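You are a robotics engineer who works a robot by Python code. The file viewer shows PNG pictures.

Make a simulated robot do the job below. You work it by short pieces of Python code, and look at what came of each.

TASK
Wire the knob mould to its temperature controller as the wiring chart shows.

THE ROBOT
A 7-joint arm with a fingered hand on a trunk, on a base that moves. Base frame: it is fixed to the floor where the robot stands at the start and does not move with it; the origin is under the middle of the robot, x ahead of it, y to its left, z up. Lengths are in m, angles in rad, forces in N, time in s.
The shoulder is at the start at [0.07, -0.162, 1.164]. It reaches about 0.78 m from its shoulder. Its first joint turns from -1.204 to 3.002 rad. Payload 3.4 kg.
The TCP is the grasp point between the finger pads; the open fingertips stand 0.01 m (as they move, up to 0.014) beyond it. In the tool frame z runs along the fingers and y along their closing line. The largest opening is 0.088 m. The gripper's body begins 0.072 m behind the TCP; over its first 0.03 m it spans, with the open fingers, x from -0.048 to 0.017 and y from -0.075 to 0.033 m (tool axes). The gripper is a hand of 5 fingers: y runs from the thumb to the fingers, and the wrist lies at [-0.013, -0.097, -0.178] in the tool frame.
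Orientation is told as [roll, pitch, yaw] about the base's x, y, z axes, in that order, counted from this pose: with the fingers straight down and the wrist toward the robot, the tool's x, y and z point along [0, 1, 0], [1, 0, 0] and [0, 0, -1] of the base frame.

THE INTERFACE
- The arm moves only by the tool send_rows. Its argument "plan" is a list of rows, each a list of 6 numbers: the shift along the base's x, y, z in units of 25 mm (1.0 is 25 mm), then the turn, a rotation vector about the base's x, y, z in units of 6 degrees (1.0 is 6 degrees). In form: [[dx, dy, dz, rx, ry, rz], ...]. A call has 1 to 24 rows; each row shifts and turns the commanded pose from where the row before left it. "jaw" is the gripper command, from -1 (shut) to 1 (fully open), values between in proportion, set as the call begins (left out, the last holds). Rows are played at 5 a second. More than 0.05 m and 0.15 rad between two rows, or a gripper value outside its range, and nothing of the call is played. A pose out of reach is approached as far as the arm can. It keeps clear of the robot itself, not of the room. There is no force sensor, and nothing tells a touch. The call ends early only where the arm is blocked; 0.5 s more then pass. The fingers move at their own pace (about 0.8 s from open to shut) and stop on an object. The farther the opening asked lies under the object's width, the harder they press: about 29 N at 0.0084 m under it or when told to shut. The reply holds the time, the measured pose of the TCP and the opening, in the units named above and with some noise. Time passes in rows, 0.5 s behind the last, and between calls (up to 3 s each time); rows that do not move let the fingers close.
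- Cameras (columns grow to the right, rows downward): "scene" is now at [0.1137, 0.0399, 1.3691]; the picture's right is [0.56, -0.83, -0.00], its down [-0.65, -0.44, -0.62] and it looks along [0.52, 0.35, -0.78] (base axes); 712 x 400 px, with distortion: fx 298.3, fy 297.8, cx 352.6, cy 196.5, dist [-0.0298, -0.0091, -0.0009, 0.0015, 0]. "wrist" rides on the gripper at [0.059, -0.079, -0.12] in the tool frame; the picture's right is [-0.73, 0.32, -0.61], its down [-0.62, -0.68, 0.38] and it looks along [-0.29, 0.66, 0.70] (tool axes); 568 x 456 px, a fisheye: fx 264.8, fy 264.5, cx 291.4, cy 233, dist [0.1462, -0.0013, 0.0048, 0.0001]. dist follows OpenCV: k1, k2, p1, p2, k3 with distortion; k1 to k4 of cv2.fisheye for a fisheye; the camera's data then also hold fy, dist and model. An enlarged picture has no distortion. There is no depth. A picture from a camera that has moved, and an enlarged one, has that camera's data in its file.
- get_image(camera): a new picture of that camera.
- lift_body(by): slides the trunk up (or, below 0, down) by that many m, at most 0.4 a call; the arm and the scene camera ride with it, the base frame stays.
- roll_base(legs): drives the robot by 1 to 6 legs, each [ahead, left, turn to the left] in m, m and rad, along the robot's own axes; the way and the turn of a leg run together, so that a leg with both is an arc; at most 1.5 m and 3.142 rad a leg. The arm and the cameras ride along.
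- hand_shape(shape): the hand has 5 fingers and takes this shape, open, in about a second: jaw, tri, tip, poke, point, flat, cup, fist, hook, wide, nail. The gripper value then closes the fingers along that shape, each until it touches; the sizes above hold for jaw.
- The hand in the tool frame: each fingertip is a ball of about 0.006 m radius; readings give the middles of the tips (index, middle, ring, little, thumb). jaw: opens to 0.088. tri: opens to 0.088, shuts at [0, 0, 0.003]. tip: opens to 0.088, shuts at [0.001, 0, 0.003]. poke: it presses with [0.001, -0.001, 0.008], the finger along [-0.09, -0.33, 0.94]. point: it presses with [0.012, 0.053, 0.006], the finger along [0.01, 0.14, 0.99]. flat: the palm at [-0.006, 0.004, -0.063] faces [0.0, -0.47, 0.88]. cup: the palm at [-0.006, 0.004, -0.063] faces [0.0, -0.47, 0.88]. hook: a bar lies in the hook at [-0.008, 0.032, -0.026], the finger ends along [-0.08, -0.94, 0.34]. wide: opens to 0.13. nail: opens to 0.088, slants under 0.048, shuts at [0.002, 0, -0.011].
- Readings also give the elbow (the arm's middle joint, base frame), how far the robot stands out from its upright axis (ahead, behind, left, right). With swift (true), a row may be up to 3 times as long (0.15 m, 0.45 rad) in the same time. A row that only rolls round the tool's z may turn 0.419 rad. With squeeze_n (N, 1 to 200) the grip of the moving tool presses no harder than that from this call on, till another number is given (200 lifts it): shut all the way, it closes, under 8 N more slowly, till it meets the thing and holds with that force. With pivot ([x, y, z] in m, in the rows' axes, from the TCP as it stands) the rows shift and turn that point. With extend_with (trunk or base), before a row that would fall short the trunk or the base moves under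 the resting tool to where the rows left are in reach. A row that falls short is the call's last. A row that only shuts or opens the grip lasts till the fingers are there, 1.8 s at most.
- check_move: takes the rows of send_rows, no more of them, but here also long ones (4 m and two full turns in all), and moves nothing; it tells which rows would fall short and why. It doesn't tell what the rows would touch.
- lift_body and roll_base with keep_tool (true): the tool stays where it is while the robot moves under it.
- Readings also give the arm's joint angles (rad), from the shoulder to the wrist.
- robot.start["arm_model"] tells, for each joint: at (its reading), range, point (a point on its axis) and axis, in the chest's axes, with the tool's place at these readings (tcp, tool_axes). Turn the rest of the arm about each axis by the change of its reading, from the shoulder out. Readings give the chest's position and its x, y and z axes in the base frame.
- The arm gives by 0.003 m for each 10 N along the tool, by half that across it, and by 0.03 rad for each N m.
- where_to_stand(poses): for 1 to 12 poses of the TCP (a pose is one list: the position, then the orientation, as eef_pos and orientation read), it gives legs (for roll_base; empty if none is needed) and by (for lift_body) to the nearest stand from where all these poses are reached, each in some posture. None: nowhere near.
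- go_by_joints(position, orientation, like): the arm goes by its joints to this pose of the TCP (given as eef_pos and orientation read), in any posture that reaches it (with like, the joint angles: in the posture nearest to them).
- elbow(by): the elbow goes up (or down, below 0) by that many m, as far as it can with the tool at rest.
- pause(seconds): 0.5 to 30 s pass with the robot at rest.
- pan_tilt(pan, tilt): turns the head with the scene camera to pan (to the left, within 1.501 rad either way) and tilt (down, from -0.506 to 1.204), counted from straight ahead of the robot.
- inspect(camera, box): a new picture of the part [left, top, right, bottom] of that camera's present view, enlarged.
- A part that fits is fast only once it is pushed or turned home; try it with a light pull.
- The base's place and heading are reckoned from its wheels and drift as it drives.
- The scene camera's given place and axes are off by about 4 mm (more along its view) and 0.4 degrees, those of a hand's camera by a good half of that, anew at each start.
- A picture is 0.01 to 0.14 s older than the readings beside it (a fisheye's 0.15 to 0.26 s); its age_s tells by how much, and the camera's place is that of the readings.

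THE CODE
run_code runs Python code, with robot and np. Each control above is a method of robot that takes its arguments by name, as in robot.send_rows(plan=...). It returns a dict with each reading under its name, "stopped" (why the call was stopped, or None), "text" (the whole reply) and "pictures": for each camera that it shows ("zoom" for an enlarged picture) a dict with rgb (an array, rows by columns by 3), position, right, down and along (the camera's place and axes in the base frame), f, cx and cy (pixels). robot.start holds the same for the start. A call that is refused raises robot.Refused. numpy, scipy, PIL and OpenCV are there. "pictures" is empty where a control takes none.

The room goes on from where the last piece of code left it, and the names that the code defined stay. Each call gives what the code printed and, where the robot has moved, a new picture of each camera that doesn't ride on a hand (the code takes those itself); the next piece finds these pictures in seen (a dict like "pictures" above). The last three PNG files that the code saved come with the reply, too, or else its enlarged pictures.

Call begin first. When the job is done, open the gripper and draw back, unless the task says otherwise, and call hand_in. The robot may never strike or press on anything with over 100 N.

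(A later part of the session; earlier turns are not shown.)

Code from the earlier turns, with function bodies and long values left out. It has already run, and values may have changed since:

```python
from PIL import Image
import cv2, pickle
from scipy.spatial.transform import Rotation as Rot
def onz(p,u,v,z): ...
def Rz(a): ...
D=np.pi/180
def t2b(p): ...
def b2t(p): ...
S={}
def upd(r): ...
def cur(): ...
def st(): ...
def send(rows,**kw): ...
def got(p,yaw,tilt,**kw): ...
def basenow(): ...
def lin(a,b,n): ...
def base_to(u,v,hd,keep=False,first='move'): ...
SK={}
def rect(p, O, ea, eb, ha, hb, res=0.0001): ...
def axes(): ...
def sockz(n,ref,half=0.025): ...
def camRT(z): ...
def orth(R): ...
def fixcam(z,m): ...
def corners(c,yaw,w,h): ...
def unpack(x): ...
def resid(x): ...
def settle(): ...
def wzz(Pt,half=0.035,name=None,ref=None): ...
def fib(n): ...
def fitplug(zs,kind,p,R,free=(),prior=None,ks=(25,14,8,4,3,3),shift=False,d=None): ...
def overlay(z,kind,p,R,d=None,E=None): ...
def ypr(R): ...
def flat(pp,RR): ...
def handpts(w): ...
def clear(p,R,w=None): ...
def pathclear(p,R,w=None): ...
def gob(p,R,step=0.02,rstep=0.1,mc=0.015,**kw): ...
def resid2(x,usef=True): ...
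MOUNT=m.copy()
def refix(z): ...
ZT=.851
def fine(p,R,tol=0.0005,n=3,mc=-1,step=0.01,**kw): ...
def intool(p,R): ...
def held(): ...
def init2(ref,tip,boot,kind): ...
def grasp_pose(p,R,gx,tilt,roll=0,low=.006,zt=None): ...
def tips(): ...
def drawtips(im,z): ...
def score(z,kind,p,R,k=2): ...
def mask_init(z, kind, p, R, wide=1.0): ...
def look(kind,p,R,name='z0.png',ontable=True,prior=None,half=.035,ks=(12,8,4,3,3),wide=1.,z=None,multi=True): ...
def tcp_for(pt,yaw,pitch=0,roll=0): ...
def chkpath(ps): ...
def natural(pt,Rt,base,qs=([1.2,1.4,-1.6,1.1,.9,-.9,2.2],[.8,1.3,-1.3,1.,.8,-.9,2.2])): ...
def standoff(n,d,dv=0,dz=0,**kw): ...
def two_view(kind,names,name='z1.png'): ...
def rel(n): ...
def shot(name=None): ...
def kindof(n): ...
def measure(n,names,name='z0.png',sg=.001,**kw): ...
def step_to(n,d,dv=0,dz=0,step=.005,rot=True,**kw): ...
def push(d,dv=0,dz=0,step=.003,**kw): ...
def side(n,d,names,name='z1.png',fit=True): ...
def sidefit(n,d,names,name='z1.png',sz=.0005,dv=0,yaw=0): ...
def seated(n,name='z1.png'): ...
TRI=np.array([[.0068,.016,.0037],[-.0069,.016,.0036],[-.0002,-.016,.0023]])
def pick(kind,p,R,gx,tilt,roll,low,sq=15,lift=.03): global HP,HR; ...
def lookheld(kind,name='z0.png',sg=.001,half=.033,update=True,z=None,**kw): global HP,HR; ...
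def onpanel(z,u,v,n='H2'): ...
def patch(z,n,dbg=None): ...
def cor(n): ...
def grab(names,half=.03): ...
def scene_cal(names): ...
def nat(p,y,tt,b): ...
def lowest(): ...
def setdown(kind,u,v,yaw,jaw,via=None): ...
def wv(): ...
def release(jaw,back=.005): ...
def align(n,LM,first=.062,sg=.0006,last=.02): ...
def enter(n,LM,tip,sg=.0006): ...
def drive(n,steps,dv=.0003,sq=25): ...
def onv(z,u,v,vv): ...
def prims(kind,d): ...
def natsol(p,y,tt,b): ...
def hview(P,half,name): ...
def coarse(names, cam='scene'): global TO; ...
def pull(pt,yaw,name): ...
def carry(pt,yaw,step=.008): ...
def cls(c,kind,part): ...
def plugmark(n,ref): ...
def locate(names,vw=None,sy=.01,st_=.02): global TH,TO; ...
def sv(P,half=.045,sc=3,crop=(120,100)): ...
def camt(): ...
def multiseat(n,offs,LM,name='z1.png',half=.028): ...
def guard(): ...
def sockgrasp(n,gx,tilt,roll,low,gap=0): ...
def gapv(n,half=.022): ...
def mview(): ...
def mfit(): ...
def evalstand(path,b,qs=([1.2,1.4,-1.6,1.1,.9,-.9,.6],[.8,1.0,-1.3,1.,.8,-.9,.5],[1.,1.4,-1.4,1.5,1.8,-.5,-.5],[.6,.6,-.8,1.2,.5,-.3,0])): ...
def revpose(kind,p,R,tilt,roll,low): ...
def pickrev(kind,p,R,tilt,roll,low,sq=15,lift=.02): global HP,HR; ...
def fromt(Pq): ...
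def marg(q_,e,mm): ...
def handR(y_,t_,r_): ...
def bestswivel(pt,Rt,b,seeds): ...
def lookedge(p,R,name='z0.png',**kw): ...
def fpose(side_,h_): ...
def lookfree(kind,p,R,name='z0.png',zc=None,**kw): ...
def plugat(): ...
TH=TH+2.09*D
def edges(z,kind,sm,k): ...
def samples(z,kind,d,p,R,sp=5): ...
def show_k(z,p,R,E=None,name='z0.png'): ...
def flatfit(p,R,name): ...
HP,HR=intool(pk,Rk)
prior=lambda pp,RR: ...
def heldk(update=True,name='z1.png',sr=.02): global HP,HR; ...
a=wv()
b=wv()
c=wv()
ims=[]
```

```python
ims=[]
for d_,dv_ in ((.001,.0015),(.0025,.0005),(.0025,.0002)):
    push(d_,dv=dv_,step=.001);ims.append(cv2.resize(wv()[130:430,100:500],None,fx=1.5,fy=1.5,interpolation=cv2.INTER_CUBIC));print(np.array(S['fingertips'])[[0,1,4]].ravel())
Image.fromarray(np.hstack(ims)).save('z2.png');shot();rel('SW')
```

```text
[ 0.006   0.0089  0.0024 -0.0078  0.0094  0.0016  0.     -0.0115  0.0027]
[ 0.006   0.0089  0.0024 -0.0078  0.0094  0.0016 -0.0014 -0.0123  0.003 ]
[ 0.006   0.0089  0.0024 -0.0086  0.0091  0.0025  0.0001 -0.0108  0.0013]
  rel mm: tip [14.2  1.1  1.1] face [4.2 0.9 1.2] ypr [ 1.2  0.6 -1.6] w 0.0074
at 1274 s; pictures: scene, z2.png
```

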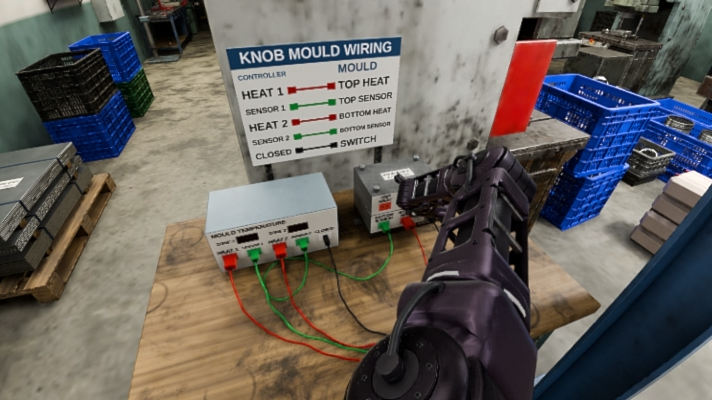

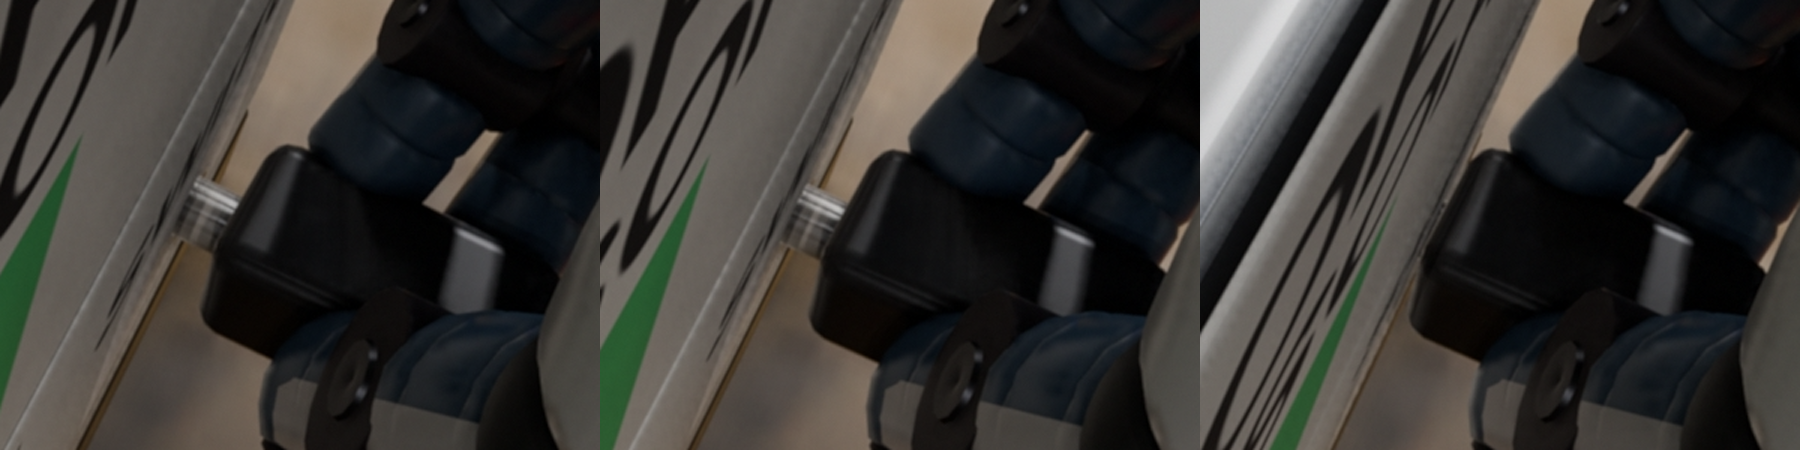

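```python
push(.002,step=.001);a=wv();push(-.005,step=.0015);b=wv();send([[0]*6]*3,jaw=-.3);settle();c=wv()
Image.fromarray(np.hstack([a,b,c])).save('z2.png')
push(-.012,dz=.022,step=.005);push(-.05,dv=.02,dz=.025,step=.012);st();INHAND=False;USEPIN=False
locate(['TS','TH','*BH'],sy=.005);seated('SW')
```

```text
tcp(t) [ 0.8033 -0.521   0.9453] yaw -2.3 tilt 21.2 roll 4.8 w 0.0327 q [0.976, 1.911, -1.709, 1.646, -2.306, 1.141, -0.463] elbow [ 0.54 -0.47  1.27] stopped None
located ['TS'] ['*BH'] shift mm [-0.13  0.1  -1.63] yaw -0.08 rms 0.99
SW face [-0.7   0.21 -0.1 ] [-2.7 -0.1 -2.9] [191] 0.4 [ 0.17  0.13  0.28 16.21 18.47 11.51]
at 1283 s; pictures: scene, z2.png, z1.png
```

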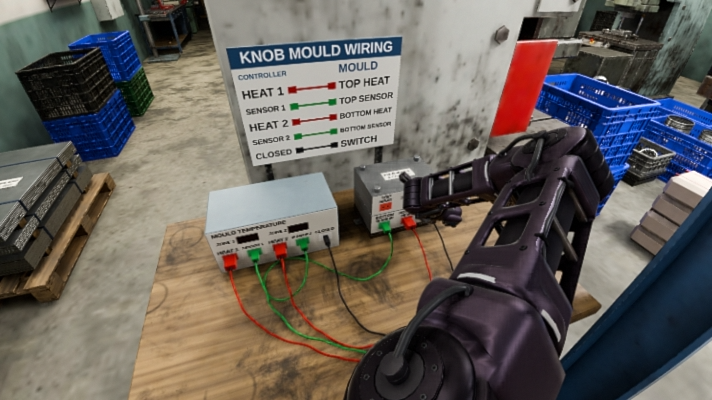

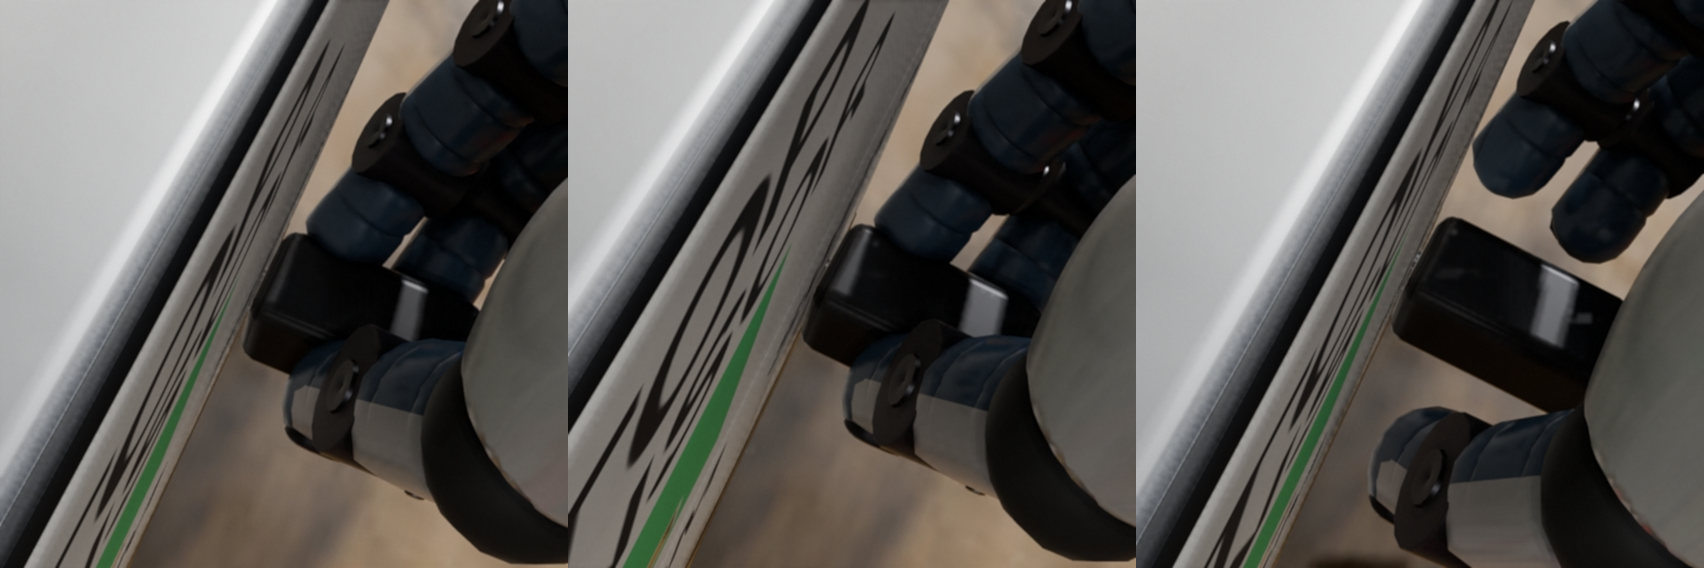

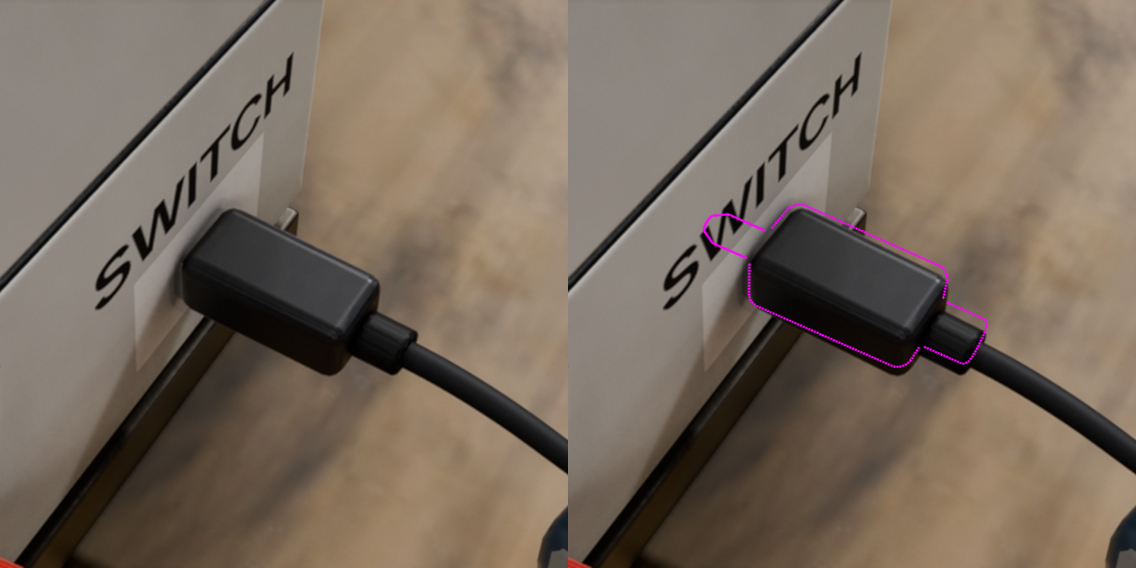

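```python
U_,V_,Z_=axes()
gp,gR=sockgrasp('SW',.0175,24,4,.0052)
gob(gp+Z_*.02-U_*.014,gR,mc=.002,step=.008);settle();locate(['TS','*BH'],sy=.003);seated('SW')
gp,gR=sockgrasp('SW',.0175,24,4,.0048)
gob(gp+Z_*.014-U_*.002,gR,mc=.002,step=.006);gob(gp,gR,mc=-1,step=.005);settle();st()
a=gapv('SW')
send([[0]*6]*2,jaw=-1,squeeze_n=12);settle();print(S['width'],np.array(S['fingertips'])[[0,1,4]].ravel())
b=gapv('SW');Image.fromarray(np.hstack([a,b])).save('z2.png')
```

```text
tip heights [48.  42.5 44.9]
located ['TS'] ['*BH'] shift mm [ 0.55 -0.57  0.61] yaw 0.06 rms 1.45
SW face [-0.65  0.1  -0.15] [-2.7 -0.8 -3.1] [157] 0.38 [ 0.14  0.15  0.31 17.71 19.21 12.4 ]
tip heights [47.6 42.1 44.5]
tcp(t) [ 0.8606 -0.5409  0.8993] yaw -0.4 tilt 23.8 roll 4.1 w 0.0327 q [0.934, 1.686, -1.813, 1.241, -2.246, 0.873, -0.489] elbow [ 0.58 -0.43  1.23] stopped None
0.0103 [ 0.0074  0.0106  0.0035 -0.0079  0.0096  0.0027  0.0007 -0.0117  0.0017]
at 1291 s; pictures: scene, z1.png, z2.png
```

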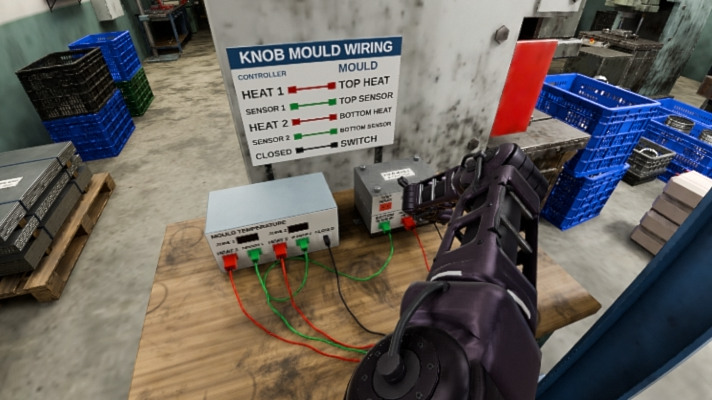

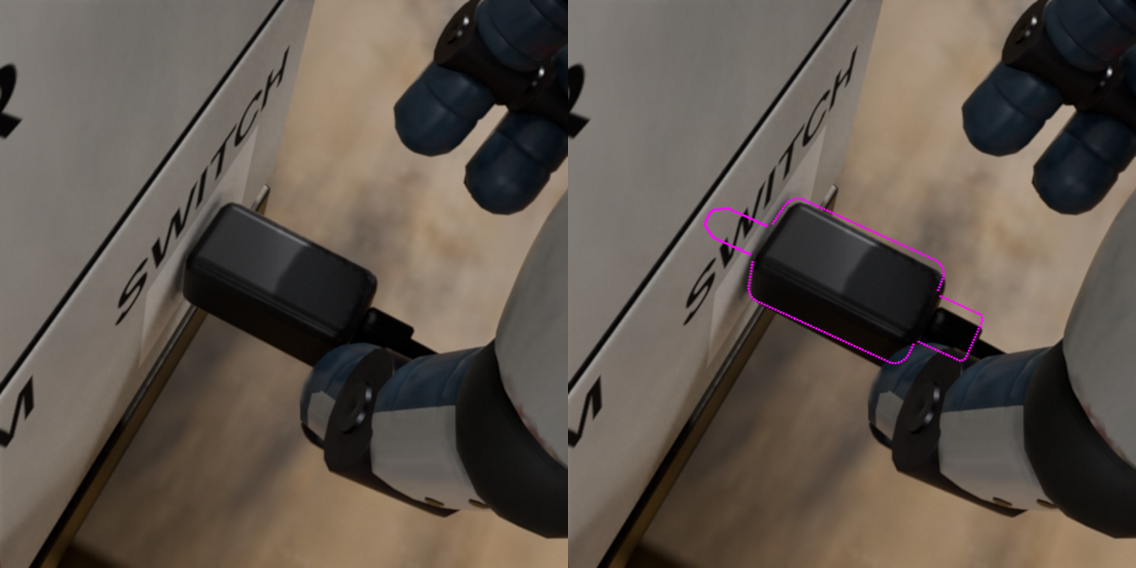

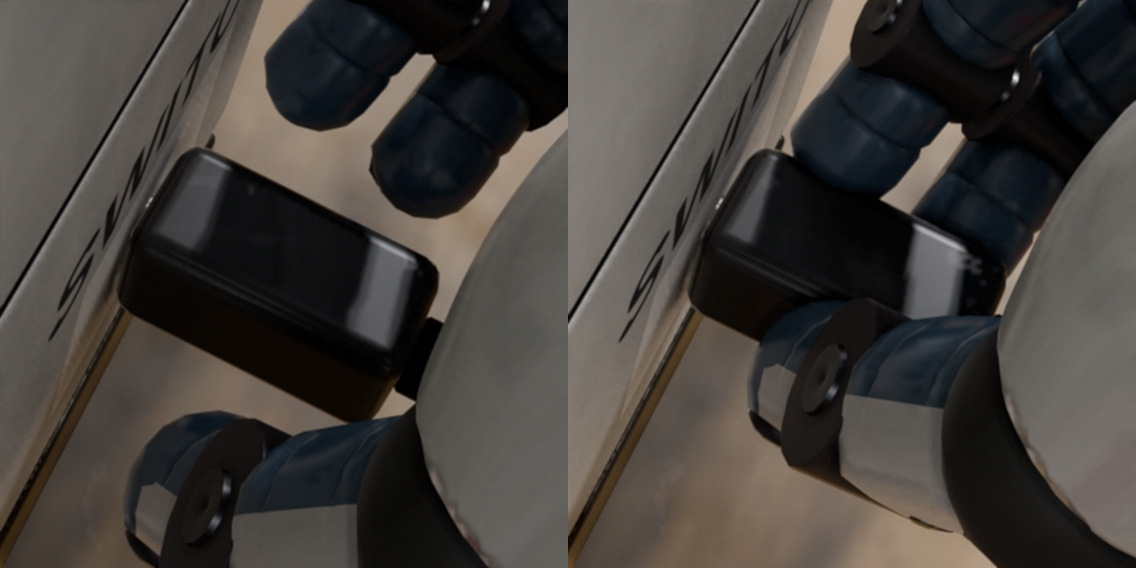

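```python
send([[0]*6],jaw=-1,squeeze_n=22);ims=[]
for d_,dv_ in ((.002,-.0008),(.002,-.0004),(.002,0),(.002,-.0003)):
    push(d_,dv=dv_,step=.001);ims.append(gapv('SW'));print(np.array(S['fingertips'])[[0,1,4]].ravel())
push(-.006,step=.002);b=gapv('SW')
send([[0]*6]*3,jaw=-.3);settle();c=gapv('SW')
Image.fromarray(np.hstack([ims[-1],b,c])).save('z2.png')
push(-.012,dz=.022,step=.005);push(-.045,dv=.02,dz=.025,step=.012);st()
locate(['TS','*BH'],sy=.005);seated('SW')
```

```text
[ 0.0068  0.0106  0.003  -0.0079  0.0096  0.0027  0.0003 -0.0101  0.0022]
[ 0.0067  0.01    0.0026 -0.0079  0.0096  0.0027 -0.0007 -0.0108  0.0019]
[ 0.0079  0.0087  0.0033 -0.0114  0.0092  0.0023 -0.0023 -0.0111  0.0019]
[ 0.0079  0.0087  0.0033 -0.0071  0.0089  0.0031 -0.0008 -0.0123  0.002 ]
tcp(t) [ 0.8059 -0.5241  0.9452] yaw -0.5 tilt 24.3 roll 4.2 w 0.0307 q [0.995, 1.93, -1.754, 1.656, -2.372, 1.075, -0.414] elbow [ 0.53 -0.46  1.27] stopped None
located ['TS'] ['*BH'] shift mm [ 0.11 -0.29 -0.26] yaw -0.09 rms 0.9
SW face [-0.48 -0.01 -0.09] [-2.3 -0.3 -1.9] [188] 0.36 [ 0.18  0.12  0.28 16.08 18.53 11.12]
at 1305 s; pictures: scene, z2.png, z1.png
```

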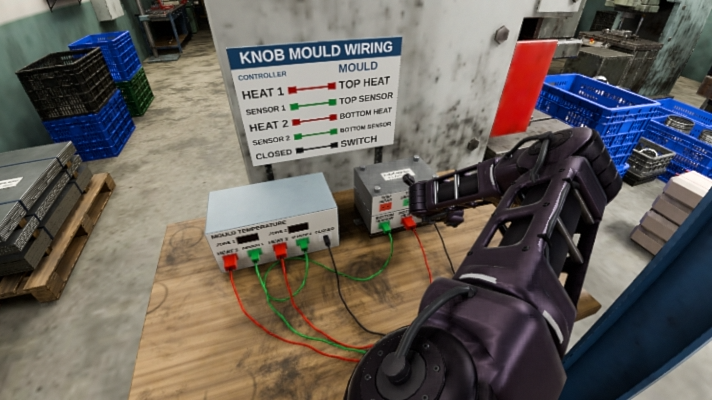

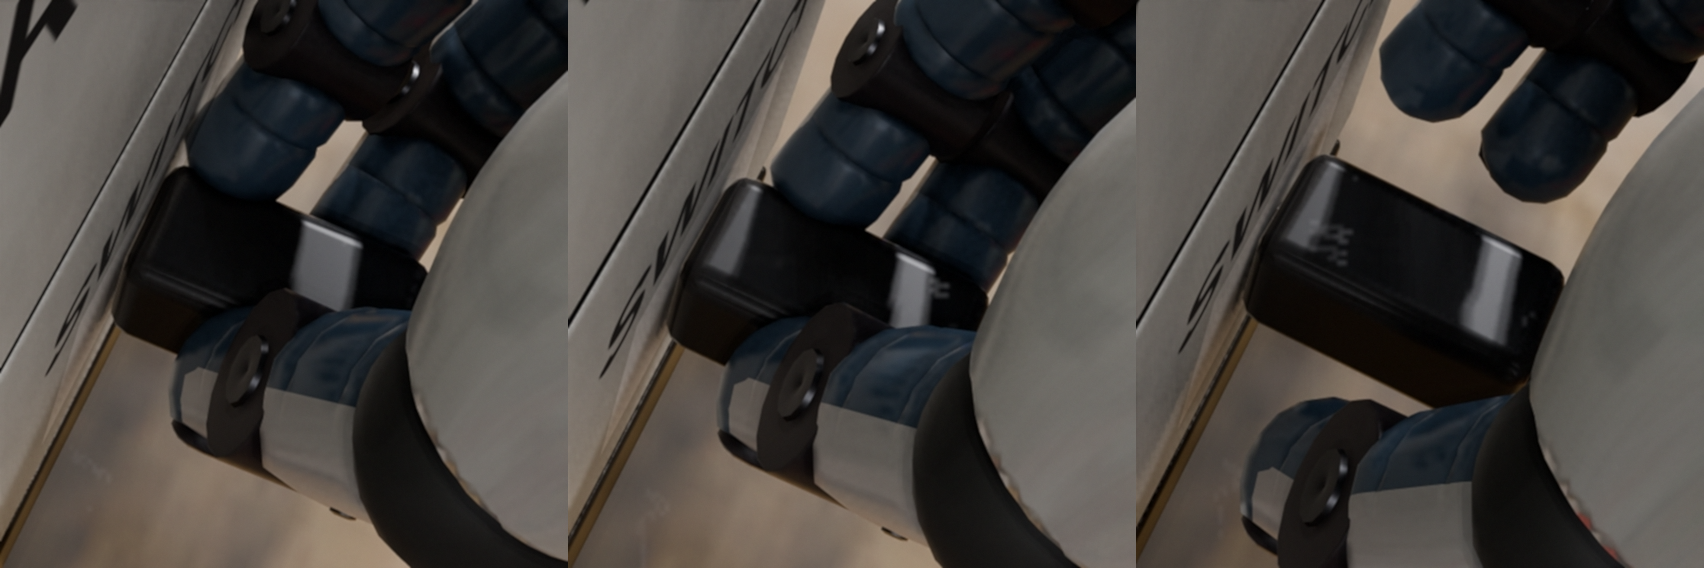

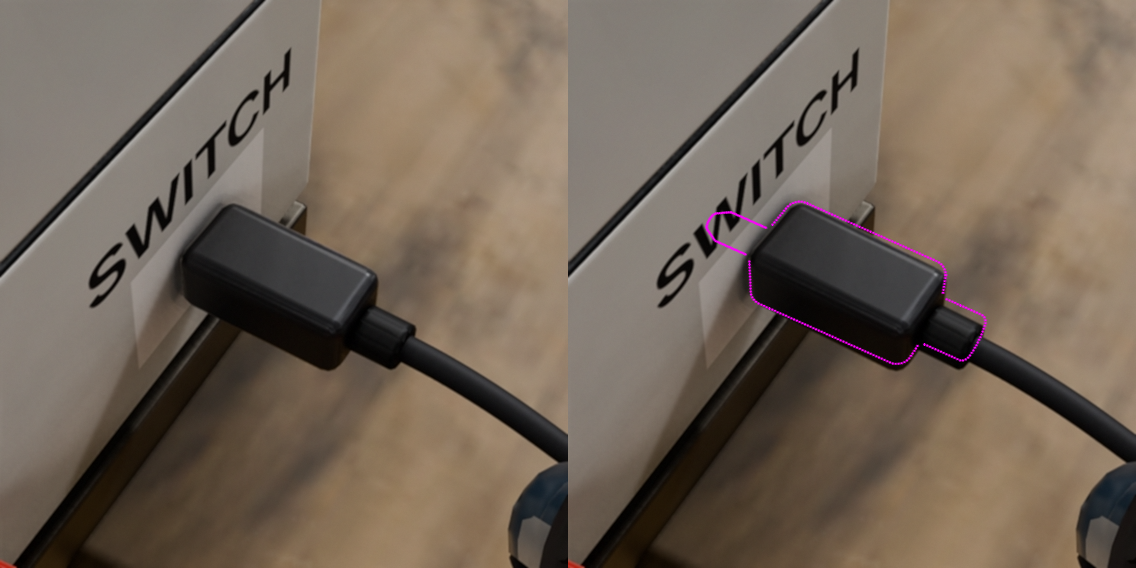

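```python
gp,gR=sockgrasp('SW',.018,24,4,.0048)
gob(gp+Z_*.02-U_*.014,gR,mc=.002,step=.008);settle();locate(['TS','*BH'],sy=.003)
gp,gR=sockgrasp('SW',.018,24,4,.0048);gp=gp-V_*.001
gob(gp+Z_*.014-U_*.002,gR,mc=.002,step=.006);gob(gp,gR,mc=-1,step=.005);settle();st()
def yawnow(n):
    global INHAND
    INHAND=True;z=wzz(SK[n]-[.012,0,0],.028);p=t2b(SK[n]);R=Rz(TH);d=p-z['position'];d/=np.linalg.norm(d)
    pr=lambda pp,RR: np.r_[(pp-p)@d/.001,Rot.from_matrix(RR@R.T).as_rotvec()/[.03,.01,.1]]
    p2,R2,_,inf=fitplug([z],'k',p,R,prior=pr,ks=(25,12,8,4,3,3));INHAND=False
    print('   yaw',ypr(R2),inf['n'],inf['rms']);return overlay(z,'k',p2,R2)[120:440,60:480]
ims=[yawnow('SW')]
send([[0]*6]*2,jaw=-1,squeeze_n=18);settle();ims.append(yawnow('SW'))
push(.003,dv=-.0005,step=.001);yawnow('SW');push(.003,step=.001);ims.append(yawnow('SW'))
push(-.004,dv=-.0003,step=.001);ims.append(yawnow('SW'))
Image.fromarray(np.hstack(ims)).save('z2.png')
```

```text
tip heights [47.6 42.1 44.5]
located ['TS'] ['*BH'] shift mm [-1.01  0.73  0.21] yaw 0.07 rms 1.47
tip heights [47.6 42.1 44.5]
tcp(t) [ 0.8595 -0.5434  0.8994] yaw -0.1 tilt 23.9 roll 4.0 w 0.0307 q [0.955, 1.696, -1.836, 1.253, -2.257, 0.866, -0.483] elbow [ 0.58 -0.43  1.23] stopped None
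   yaw [-2.8  0.4 -1.2] [128] 0.46
   yaw [-0.5  0.3 -0.7] [79] 0.53
   yaw [ 1.4  0.1 -0.3] [79] 0.51
   yaw [ 2.2  0.5 -1. ] [80] 0.56
   yaw [ 0.6  0.4 -1. ] [80] 0.58
at 1318 s; pictures: scene, z2.png
```

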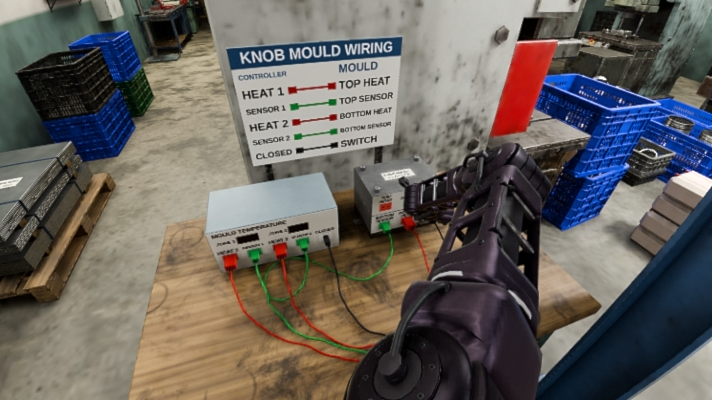

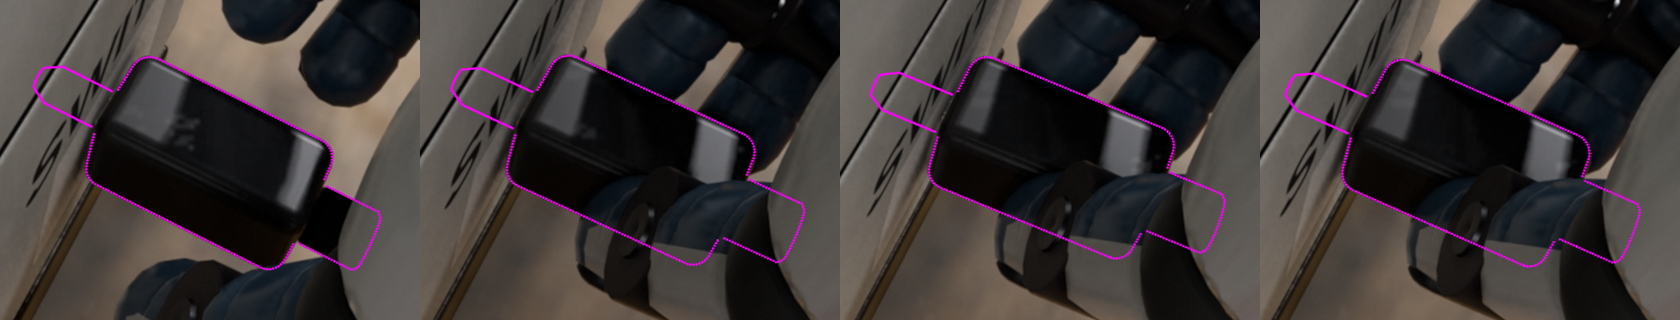

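```python
send([[0]*6]*2,jaw=-1,squeeze_n=7);settle();yawnow('SW')
send([[0]*6]*2,jaw=-1,squeeze_n=3);settle();yawnow('SW')
send([[0]*6]*3,jaw=-.3);settle();yawnow('SW');c=gapv('SW');Image.fromarray(c).save('z2.png')
push(-.012,dz=.022,step=.005);push(-.045,dv=.02,dz=.025,step=.012);st()
locate(['TS','*BH'],sy=.005);seated('SW')
```

```text
yaw [-0.   0.5 -1. ] [85] 0.58
   yaw [ 0.   0.5 -1.1] [87] 0.58
   yaw [ 0.1  0.5 -1.1] [127] 0.5
tcp(t) [ 0.8032 -0.5243  0.9466] yaw -0.1 tilt 23.9 roll 3.8 w 0.0306 q [0.965, 1.946, -1.731, 1.677, -2.365, 1.065, -0.412] elbow [ 0.53 -0.47  1.27] stopped None
located ['TS'] ['*BH'] shift mm [ 0.03 -1.56  0.52] yaw -0.05 rms 0.78
SW face [-0.47 -0.11 -0.01] [ 0.2  0.4 -2.3] [191] 0.37 [ 0.18  0.12  0.28 16.28 18.11 11.15]
at 1327 s; pictures: scene, z2.png, z1.png
```

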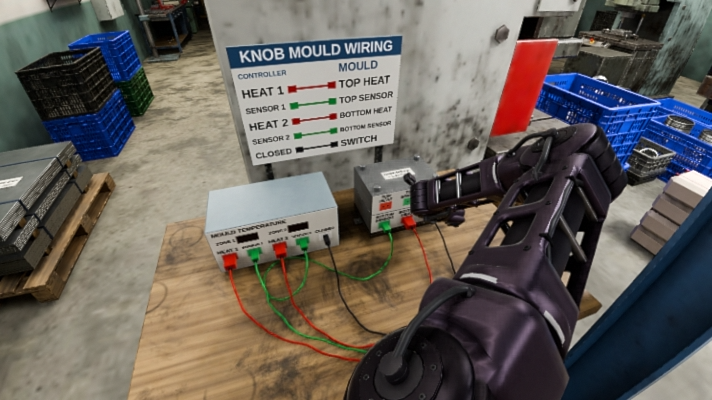

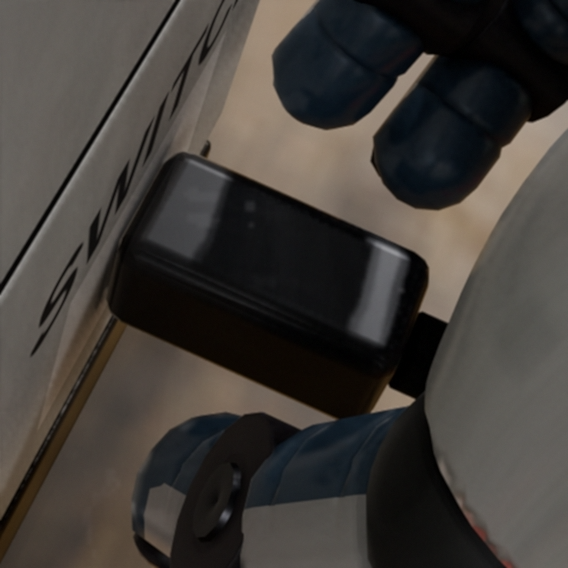

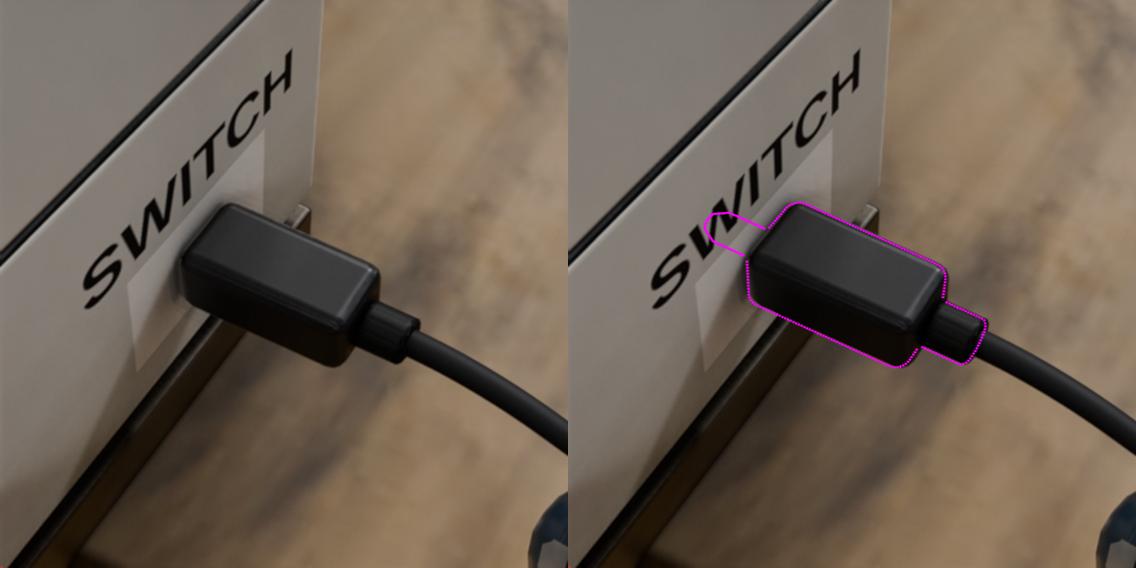

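```python
guard()
got(np.array([.72,-.52,.97]),-10,20);settle()
upd(robot.elbow(by=.1));settle();st()
base_to(.17,-.33,60,keep=True);settle();st()
ps=[(t2b([.66,-.56,.97]),Rz(TH)@handR(-50,20,3)),(t2b([.60,-.60,.95]),Rz(TH)@handR(-88,20,3)),(t2b([.593,-.62,.862]),Rz(TH)@handR(-88,20,3))]
print([pathclear(*x) for x in ps[:2]])
if chkpath(ps):
    for x in ps[:2]: gob(*x,jaw=-.25)
    settle();st();shot('z0.png')
```

```text
tcp(t) [ 0.7206 -0.5185  0.9694] yaw -9.8 tilt 20.0 roll -0.1 w 0.0306 q [0.124, 2.155, -1.382, 1.944, -2.143, 0.771, 0.01] elbow [ 0.55 -0.4   1.37] stopped None
base [ 0.1728 -0.3308] 59.7 None
tcp(t) [ 0.7207 -0.5209  0.9696] yaw -10.0 tilt 19.8 roll -0.3 w 0.0306 q [0.009, 2.161, -1.15, 2.096, -1.909, 0.997, 0.213] elbow [ 0.58 -0.48  1.37] stopped None
[{'ctl': (0.2133, 37), 'mould': (0.1347, 37), 'table': (0.1081, 1), 'chart': (0.3021, 37), 'wall': (0.3921, 37), 'pillar': (0.2588, 4), 'post': (0.4419, 37)}, {'ctl': (0.2151, 37), 'mould': (0.1334, 37), 'table': (0.0881, 1), 'chart': (0.3023, 37), 'wall': (0.3923, 37), 'pillar': (0.2216, 37), 'post': (0.444, 37)}]
every row is in reach

tcp(t) [ 0.5998 -0.5997  0.9485] yaw -87.8 tilt 20.0 roll 3.2 w 0.032 q [0.133, 2.058, -1.504, 1.752, -0.88, 1.112, 0.356] elbow [ 0.59 -0.51  1.34] stopped None
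at 1343 s; pictures: scene, z0.png
```

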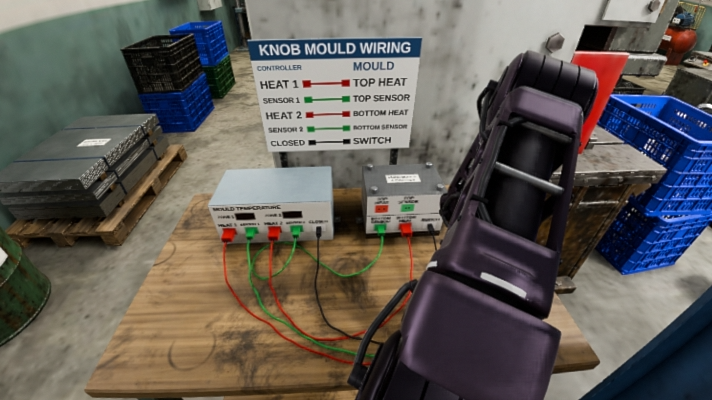

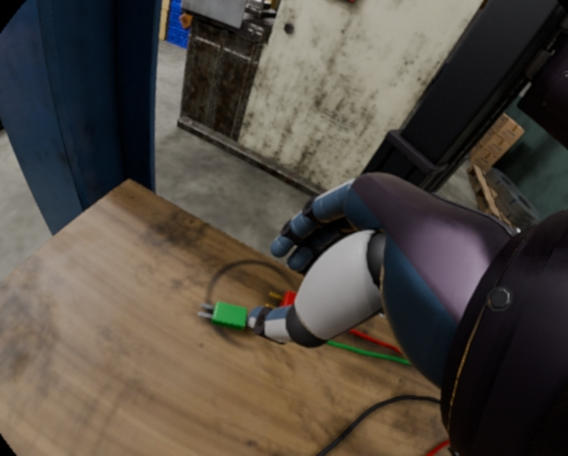

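```python
TRI[:,1]=[.013,.013,-.013]
ref=fixcam(shot(),MOUNT);pg,Rg=init2(ref,(198,310),(255,322),'g');pg,Rg,_=look('g',pg,Rg,'z0.png',wide=1.5)
z=wzz(b2t(pg)+[-.02,.02,0],.05,'z1.png')
print('red pins',[b2t(onz(ref,*q_,ZT+.009)) for q_ in((269,294),(266,304),(285,292))])
gp,gR=grasp_pose(pg,Rg,.016,21,4,.0056);f_=np.array(S['fingertips'])[[0,1,4]];print('open tips',[b2t(gp+gR@x) for x in f_])
```

```text
len 0.049700732943063555 [ 0.6033 -0.6437  0.8581] [-71.9   0.    0. ]
plug [ 0.5983 -0.6314  0.8581] [-73.2  -0.6  -0.2] [214] 0.69 [ 0.16  0.15  0.52 16.33 19.57  7.7 ]
red pins [array([ 0.5575, -0.5966,  0.86  ]), array([ 0.5682, -0.5949,  0.86  ]), array([ 0.5473, -0.5837,  0.86  ])]
tip heights [10.4  5.6  7.4]
open tips [array([ 0.5746, -0.6284,  0.8623]), array([ 0.5708, -0.6162,  0.8579]), array([ 0.6149, -0.6085,  0.8565])]
at 1343 s; pictures: z0.png, z1.png
```

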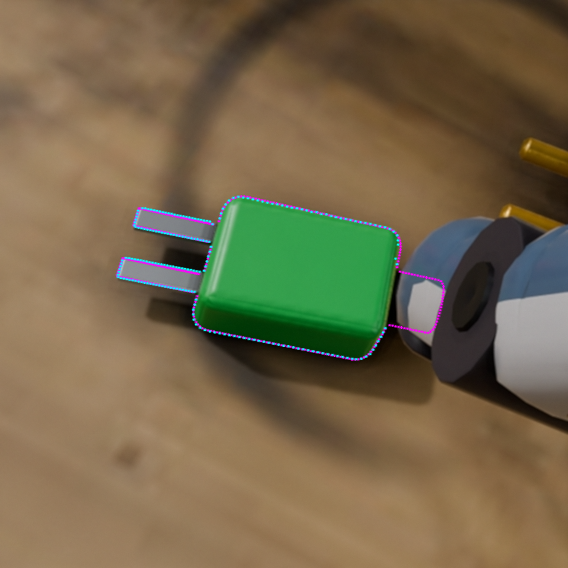

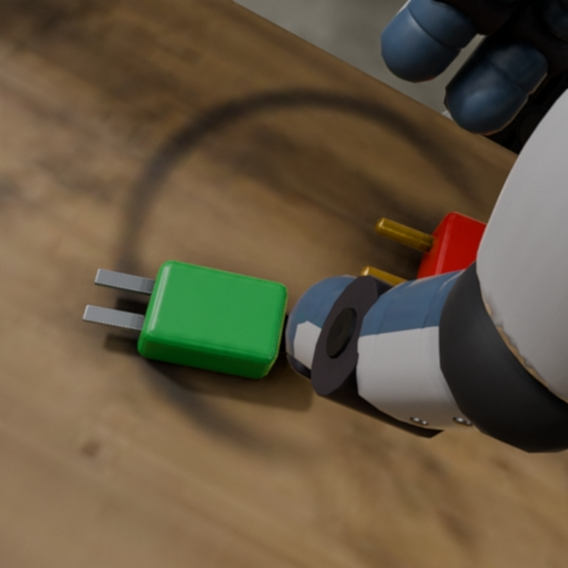

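```python
pick('g',pg,Rg,.016,21,4,.0056,sq=15,lift=.035)
```

```text
tip heights [10.4  5.6  7.4]
plug [ 0.5977 -0.6311  0.8584] [-73.7  -0.4  -0.4] [192] 0.62 [ 0.19  0.2   0.46 14.84 17.42  9.72]
tip heights [10.4  5.6  7.4]
tcp(t) [ 0.5919 -0.6158  0.861 ] yaw -73.7 tilt 21.0 roll 4.0 w 0.0323 q [0.03, 1.819, -1.489, 1.707, -1.164, 0.935, 0.445] elbow [ 0.61 -0.51  1.27] stopped None
0.013 [ 0.0086  0.0123  0.0025 -0.0072  0.0128  0.0024 -0.0001 -0.0136  0.0025]
plug [ 0.5979 -0.6308  0.8584] [-72.   -0.4  -0.9] [168] 0.6 [ 0.23  0.25  0.49 14.4  17.33 11.17]
grip in plug [-15.1   0.1   1. ]
plug [ 0.5991 -0.6304  0.8938] [-71.5  -1.8  -1.4] [176] 0.63 [ 0.25  0.28  0.54 15.58 20.03 12.69]
 slip mm [0.08 0.24 0.14] deg(plug axes) [-0.6 -1.5  0.3] grip in plug [-15.   -0.1   1.2]
0.0129
at 1351 s; pictures: scene, z0.png, z1.png, z2.png
```

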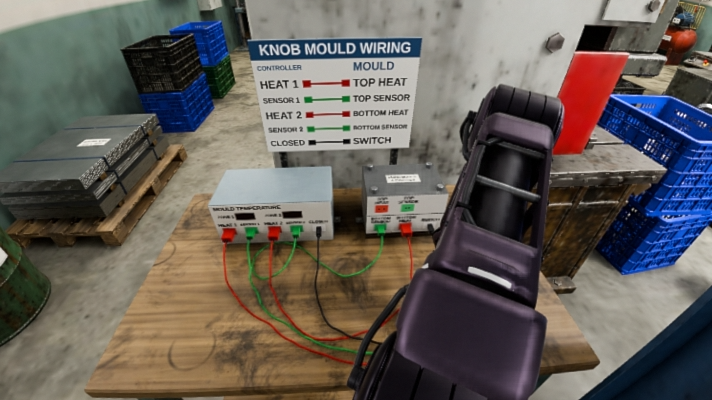

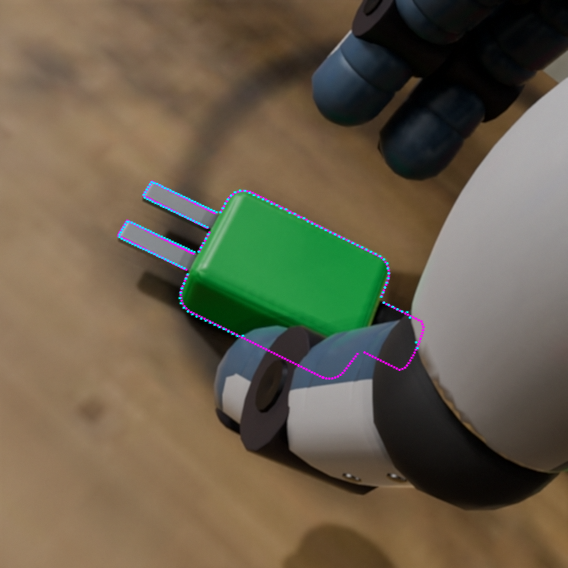

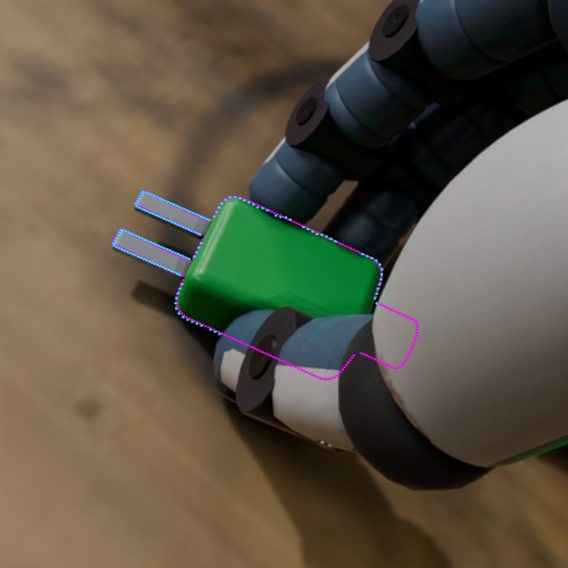

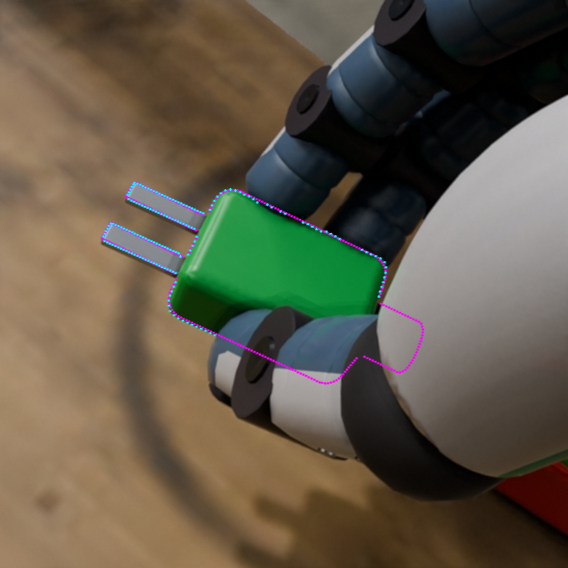

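```python
for pt,yw in (([.62,-.60,.96],-60),([.69,-.53,.965],-28),([.785,-.4747,.962],0)):
    if not carry(pt,yw): break
    shot();lookheld('g','z1.png',sg=.001,multi=False)
shot('z0.png');coarse(['TS','TH'],'wrist');locate(['TS','TH','*BS','*BH'],sy=.02);chkpath([standoff('TS',-.008)]);print(clear(*standoff('TS',-.005)))
```

```text
every row is in reach

tcp(t) [ 0.6107 -0.5869  0.9644] yaw -62.0 tilt 19.2 roll 3.0 w 0.0129 q [0.065, 2.154, -1.377, 1.998, -1.244, 1.03, 0.374] elbow [ 0.58 -0.49  1.37] stopped None
plug [ 0.6172 -0.5999  0.9606] [-61.4   0.   -0.6] [180] 0.6 [ 0.19  0.28  0.52 15.19 20.16 12.01]
 slip mm [0.23 0.54 0.39] deg(plug axes) [-0.4  0.1 -1.3] grip in plug [-15.3   0.1   1.4]
every row is in reach

tcp(t) [ 0.6761 -0.523   0.968 ] yaw -28.5 tilt 19.1 roll 1.9 w 0.013 q [-0.031, 2.149, -1.086, 2.11, -1.648, 1.108, 0.351] elbow [ 0.59 -0.48  1.37] stopped None
plug [ 0.6921 -0.5304  0.9648] [-27.1  -0.1   0.4] [182] 0.56 [ 0.05  0.31  0.51 16.4  17.89 11.06]
 slip mm [-0.3  -0.13  0.05] deg(plug axes) [-0.1 -0.   0.8] grip in plug [-15.1   0.4   1.4]
every row is in reach

tcp(t) [ 0.7679 -0.4748  0.9659] yaw -1.5 tilt 19.4 roll 2.2 w 0.013 q [-0.101, 2.075, -0.901, 1.967, -1.901, 1.121, 0.059] elbow [ 0.6  -0.47  1.35] stopped None
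plug [ 0.7838 -0.4755  0.961 ] [-0.6  0.2 -0.4] [182] 0.6 [ 0.15  0.28  0.5  18.91 15.8  11.39]
 slip mm [-0.13  0.29  0.36] deg(plug axes) [-0.5  0.4 -0.4] grip in plug [-15.1   0.5   1.7]
TS [0. 0. 0.]
TH [0. 0. 0.]
located ['TS'] ['*BS', '*BH'] shift mm [-0.05  0.19 -0.1 ] yaw -0.26 rms 1.48
every row is in reach

{'ctl': (0.1272, 35), 'mould': (0.0024, 1), 'table': (0.1032, 1), 'chart': (0.1694, 37), 'wall': (0.2594, 37), 'pillar': (0.3856, 15), 'post': (0.3092, 37)}
at 1362 s; pictures: scene, z1.png, z0.png
```

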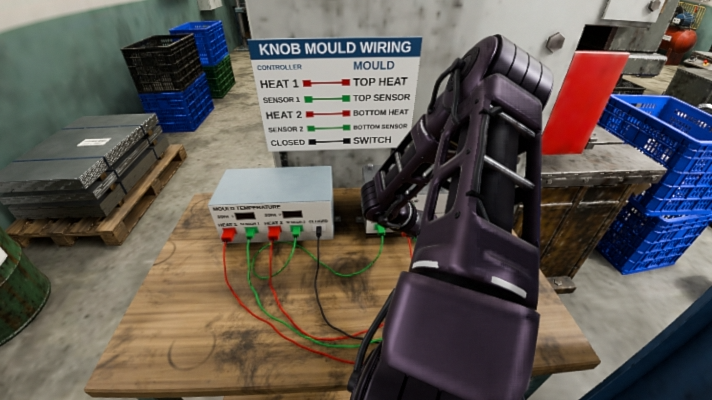

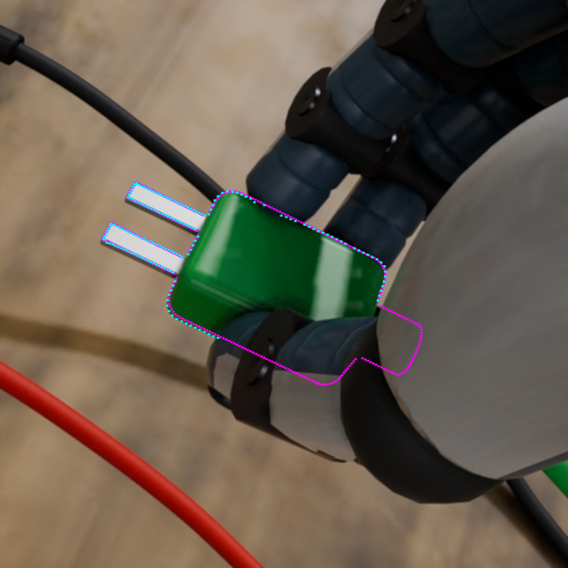

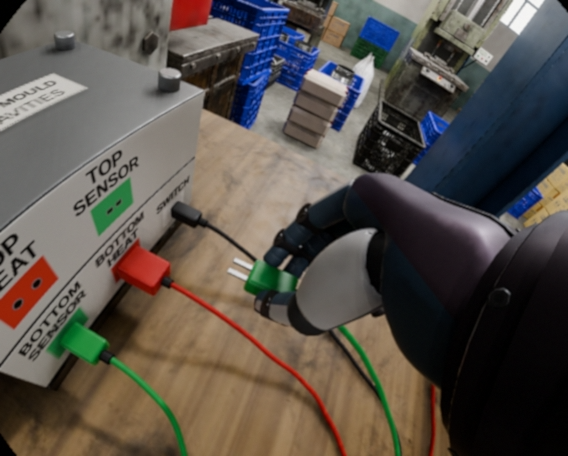

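```python
def heldfit(kind,gz,update=True,name='z0.png',sr=.03,gy=.0001):
    global HP,HR
    shot();p,R=held();z=wzz(b2t(p-.011*R[:,0]),.031);pc,Rc=cur();g=pc+Rc@tips()
    prior=lambda pp,RR: np.r_[((g-pp)@RR[:,1]-gy)/.0003,((g-pp)@RR[:,2]-gz)/.0003,Rot.from_matrix(R.T@RR).as_rotvec()/[.04,sr,.05]]
    p2,R2,_,inf=fitplug([z],kind,p,R,prior=prior,ks=(8,4,3,3));hp,hr=intool(p2,R2)
    print(' slip',((hp-HP)*1000).round(2),(Rot.from_matrix(HR.T@hr).as_rotvec()/D).round(1),inf['n'],inf['rms'],'grip',(hr.T@(tips()-hp)*1000).round(1))
    if name: Image.fromarray(overlay(z,kind,p2,R2,None,inf['E'][0])).save(name)
    if update: HP,HR=hp,hr
def align2(n,LM,gz,last=.02):
    k=kindof(n)
    gob(*standoff(n,.062),step=.008,rstep=.05,mc=.008);settle();locate(LM,sy=.005);heldfit(k,gz);rel(n)
    step_to(n,.036);locate(LM,sy=.004);heldfit(k,gz);rel(n);st()
    step_to(n,last,rot=False);locate(LM,sy=.003);heldfit(k,gz);return rel(n)
heldfit('g',.0009)
tip=align2('TS',['TS','TH','*BH'],.0009);Image.fromarray(wv()).save('z1.png')
```

```text
slip [ 0.19 -0.37 -0.62] [ 0.5  0.  -0.1] [194] 0.64 grip [-15.1   0.1   1.1]
located ['TS', 'TH'] ['*BH'] shift mm [ 1.01  0.29 -0.23] yaw 0.2 rms 0.85
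 slip [ 0.02 -0.01 -0.03] [ 0.1  0.  -0. ] [191] 0.61 grip [-15.1   0.1   1. ]
  rel mm: tip [-50.6   0.2  -0.4] face [-62.6   0.3  -0.3] ypr [-0.2  0.4  0.2] w 0.013
located ['TS', 'TH'] ['*BH'] shift mm [-0.08 -0.69  0.99] yaw 0.08 rms 1.39
 slip [-0.35  0.51  0.26] [-0.3  1.2 -2.8] [190] 0.66 grip [-15.5   0.2   0.9]
  rel mm: tip [-23.7  -1.8  -0.7] face [-35.7  -1.1  -0.5] ypr [-3.   1.1 -0.4] w 0.014
tcp(t) [ 0.8259 -0.4753  0.9635] yaw -1.1 tilt 19.7 roll 2.5 w 0.014 q [-0.147, 1.974, -0.782, 1.696, -1.85, 1.15, -0.159] elbow [ 0.61 -0.47  1.32] stopped None
located ['TS', 'TH'] ['*BH'] shift mm [-0.21  0.84 -0.34] yaw -0.12 rms 1.07
 slip [-0.43 -0.25  0.24] [-0.9 -0.4  2.4] [193] 0.65 grip [-14.8   0.2   0.9]
  rel mm: tip [-8.9  0.6 -0.7] face [-20.9   0.7  -0.6] ypr [-0.6  0.7 -1.1] w 0.0135
at 1368 s; pictures: scene, z0.png, z1.png
```

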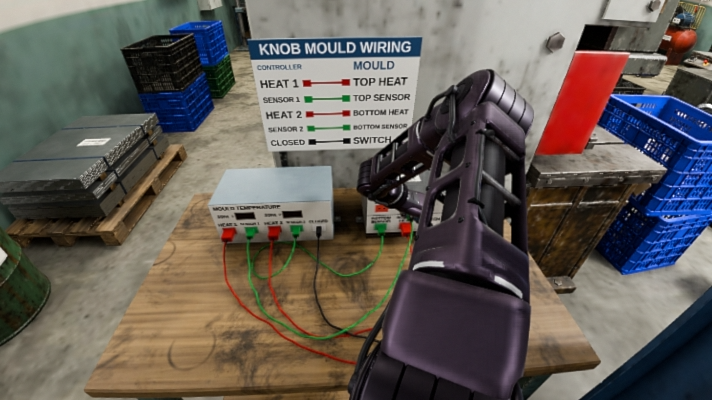

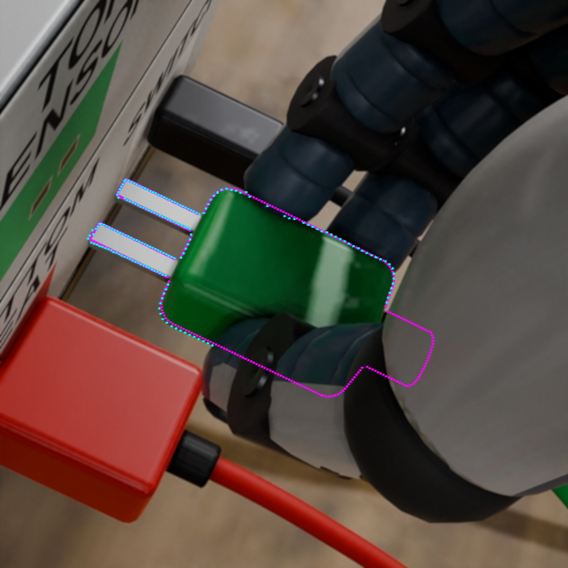

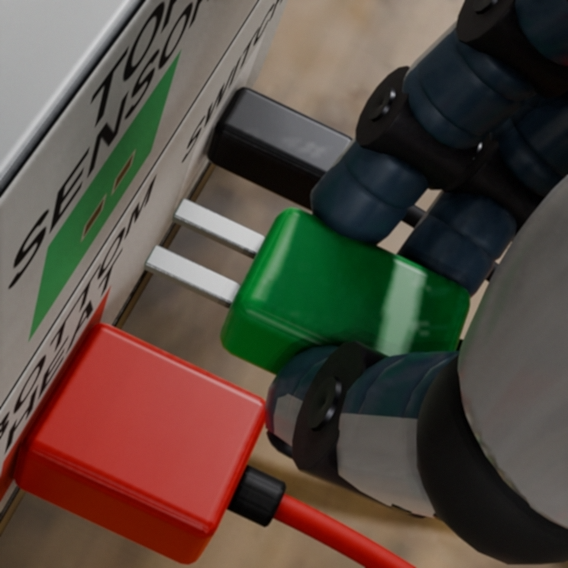

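```python
push(-tip[0]-.002,dv=-tip[1]*.8,dz=-tip[2]*.8,step=.002);locate(['TS','TH','*BH'],sy=.002);heldfit('g',.0009,name=None);tip=rel('TS')
Image.fromarray(cv2.resize(wv()[110:400,40:400],None,fx=2.5,fy=2.5,interpolation=cv2.INTER_CUBIC)).save('z1.png')
```

```text
located ['TS', 'TH'] ['*BH'] shift mm [ 0.88 -0.23  0.68] yaw 0.02 rms 1.44
 slip [ 0.11 -0.11 -0.23] [ 0.1 -0.8  0.4] [160] 0.62 grip [-14.8   0.2   0.8]
  rel mm: tip [-2.   0.5  0.7] face [-14.    0.6   0.7] ypr [-0.2 -0.  -1. ] w 0.0135
at 1370 s; pictures: scene, z1.png
```

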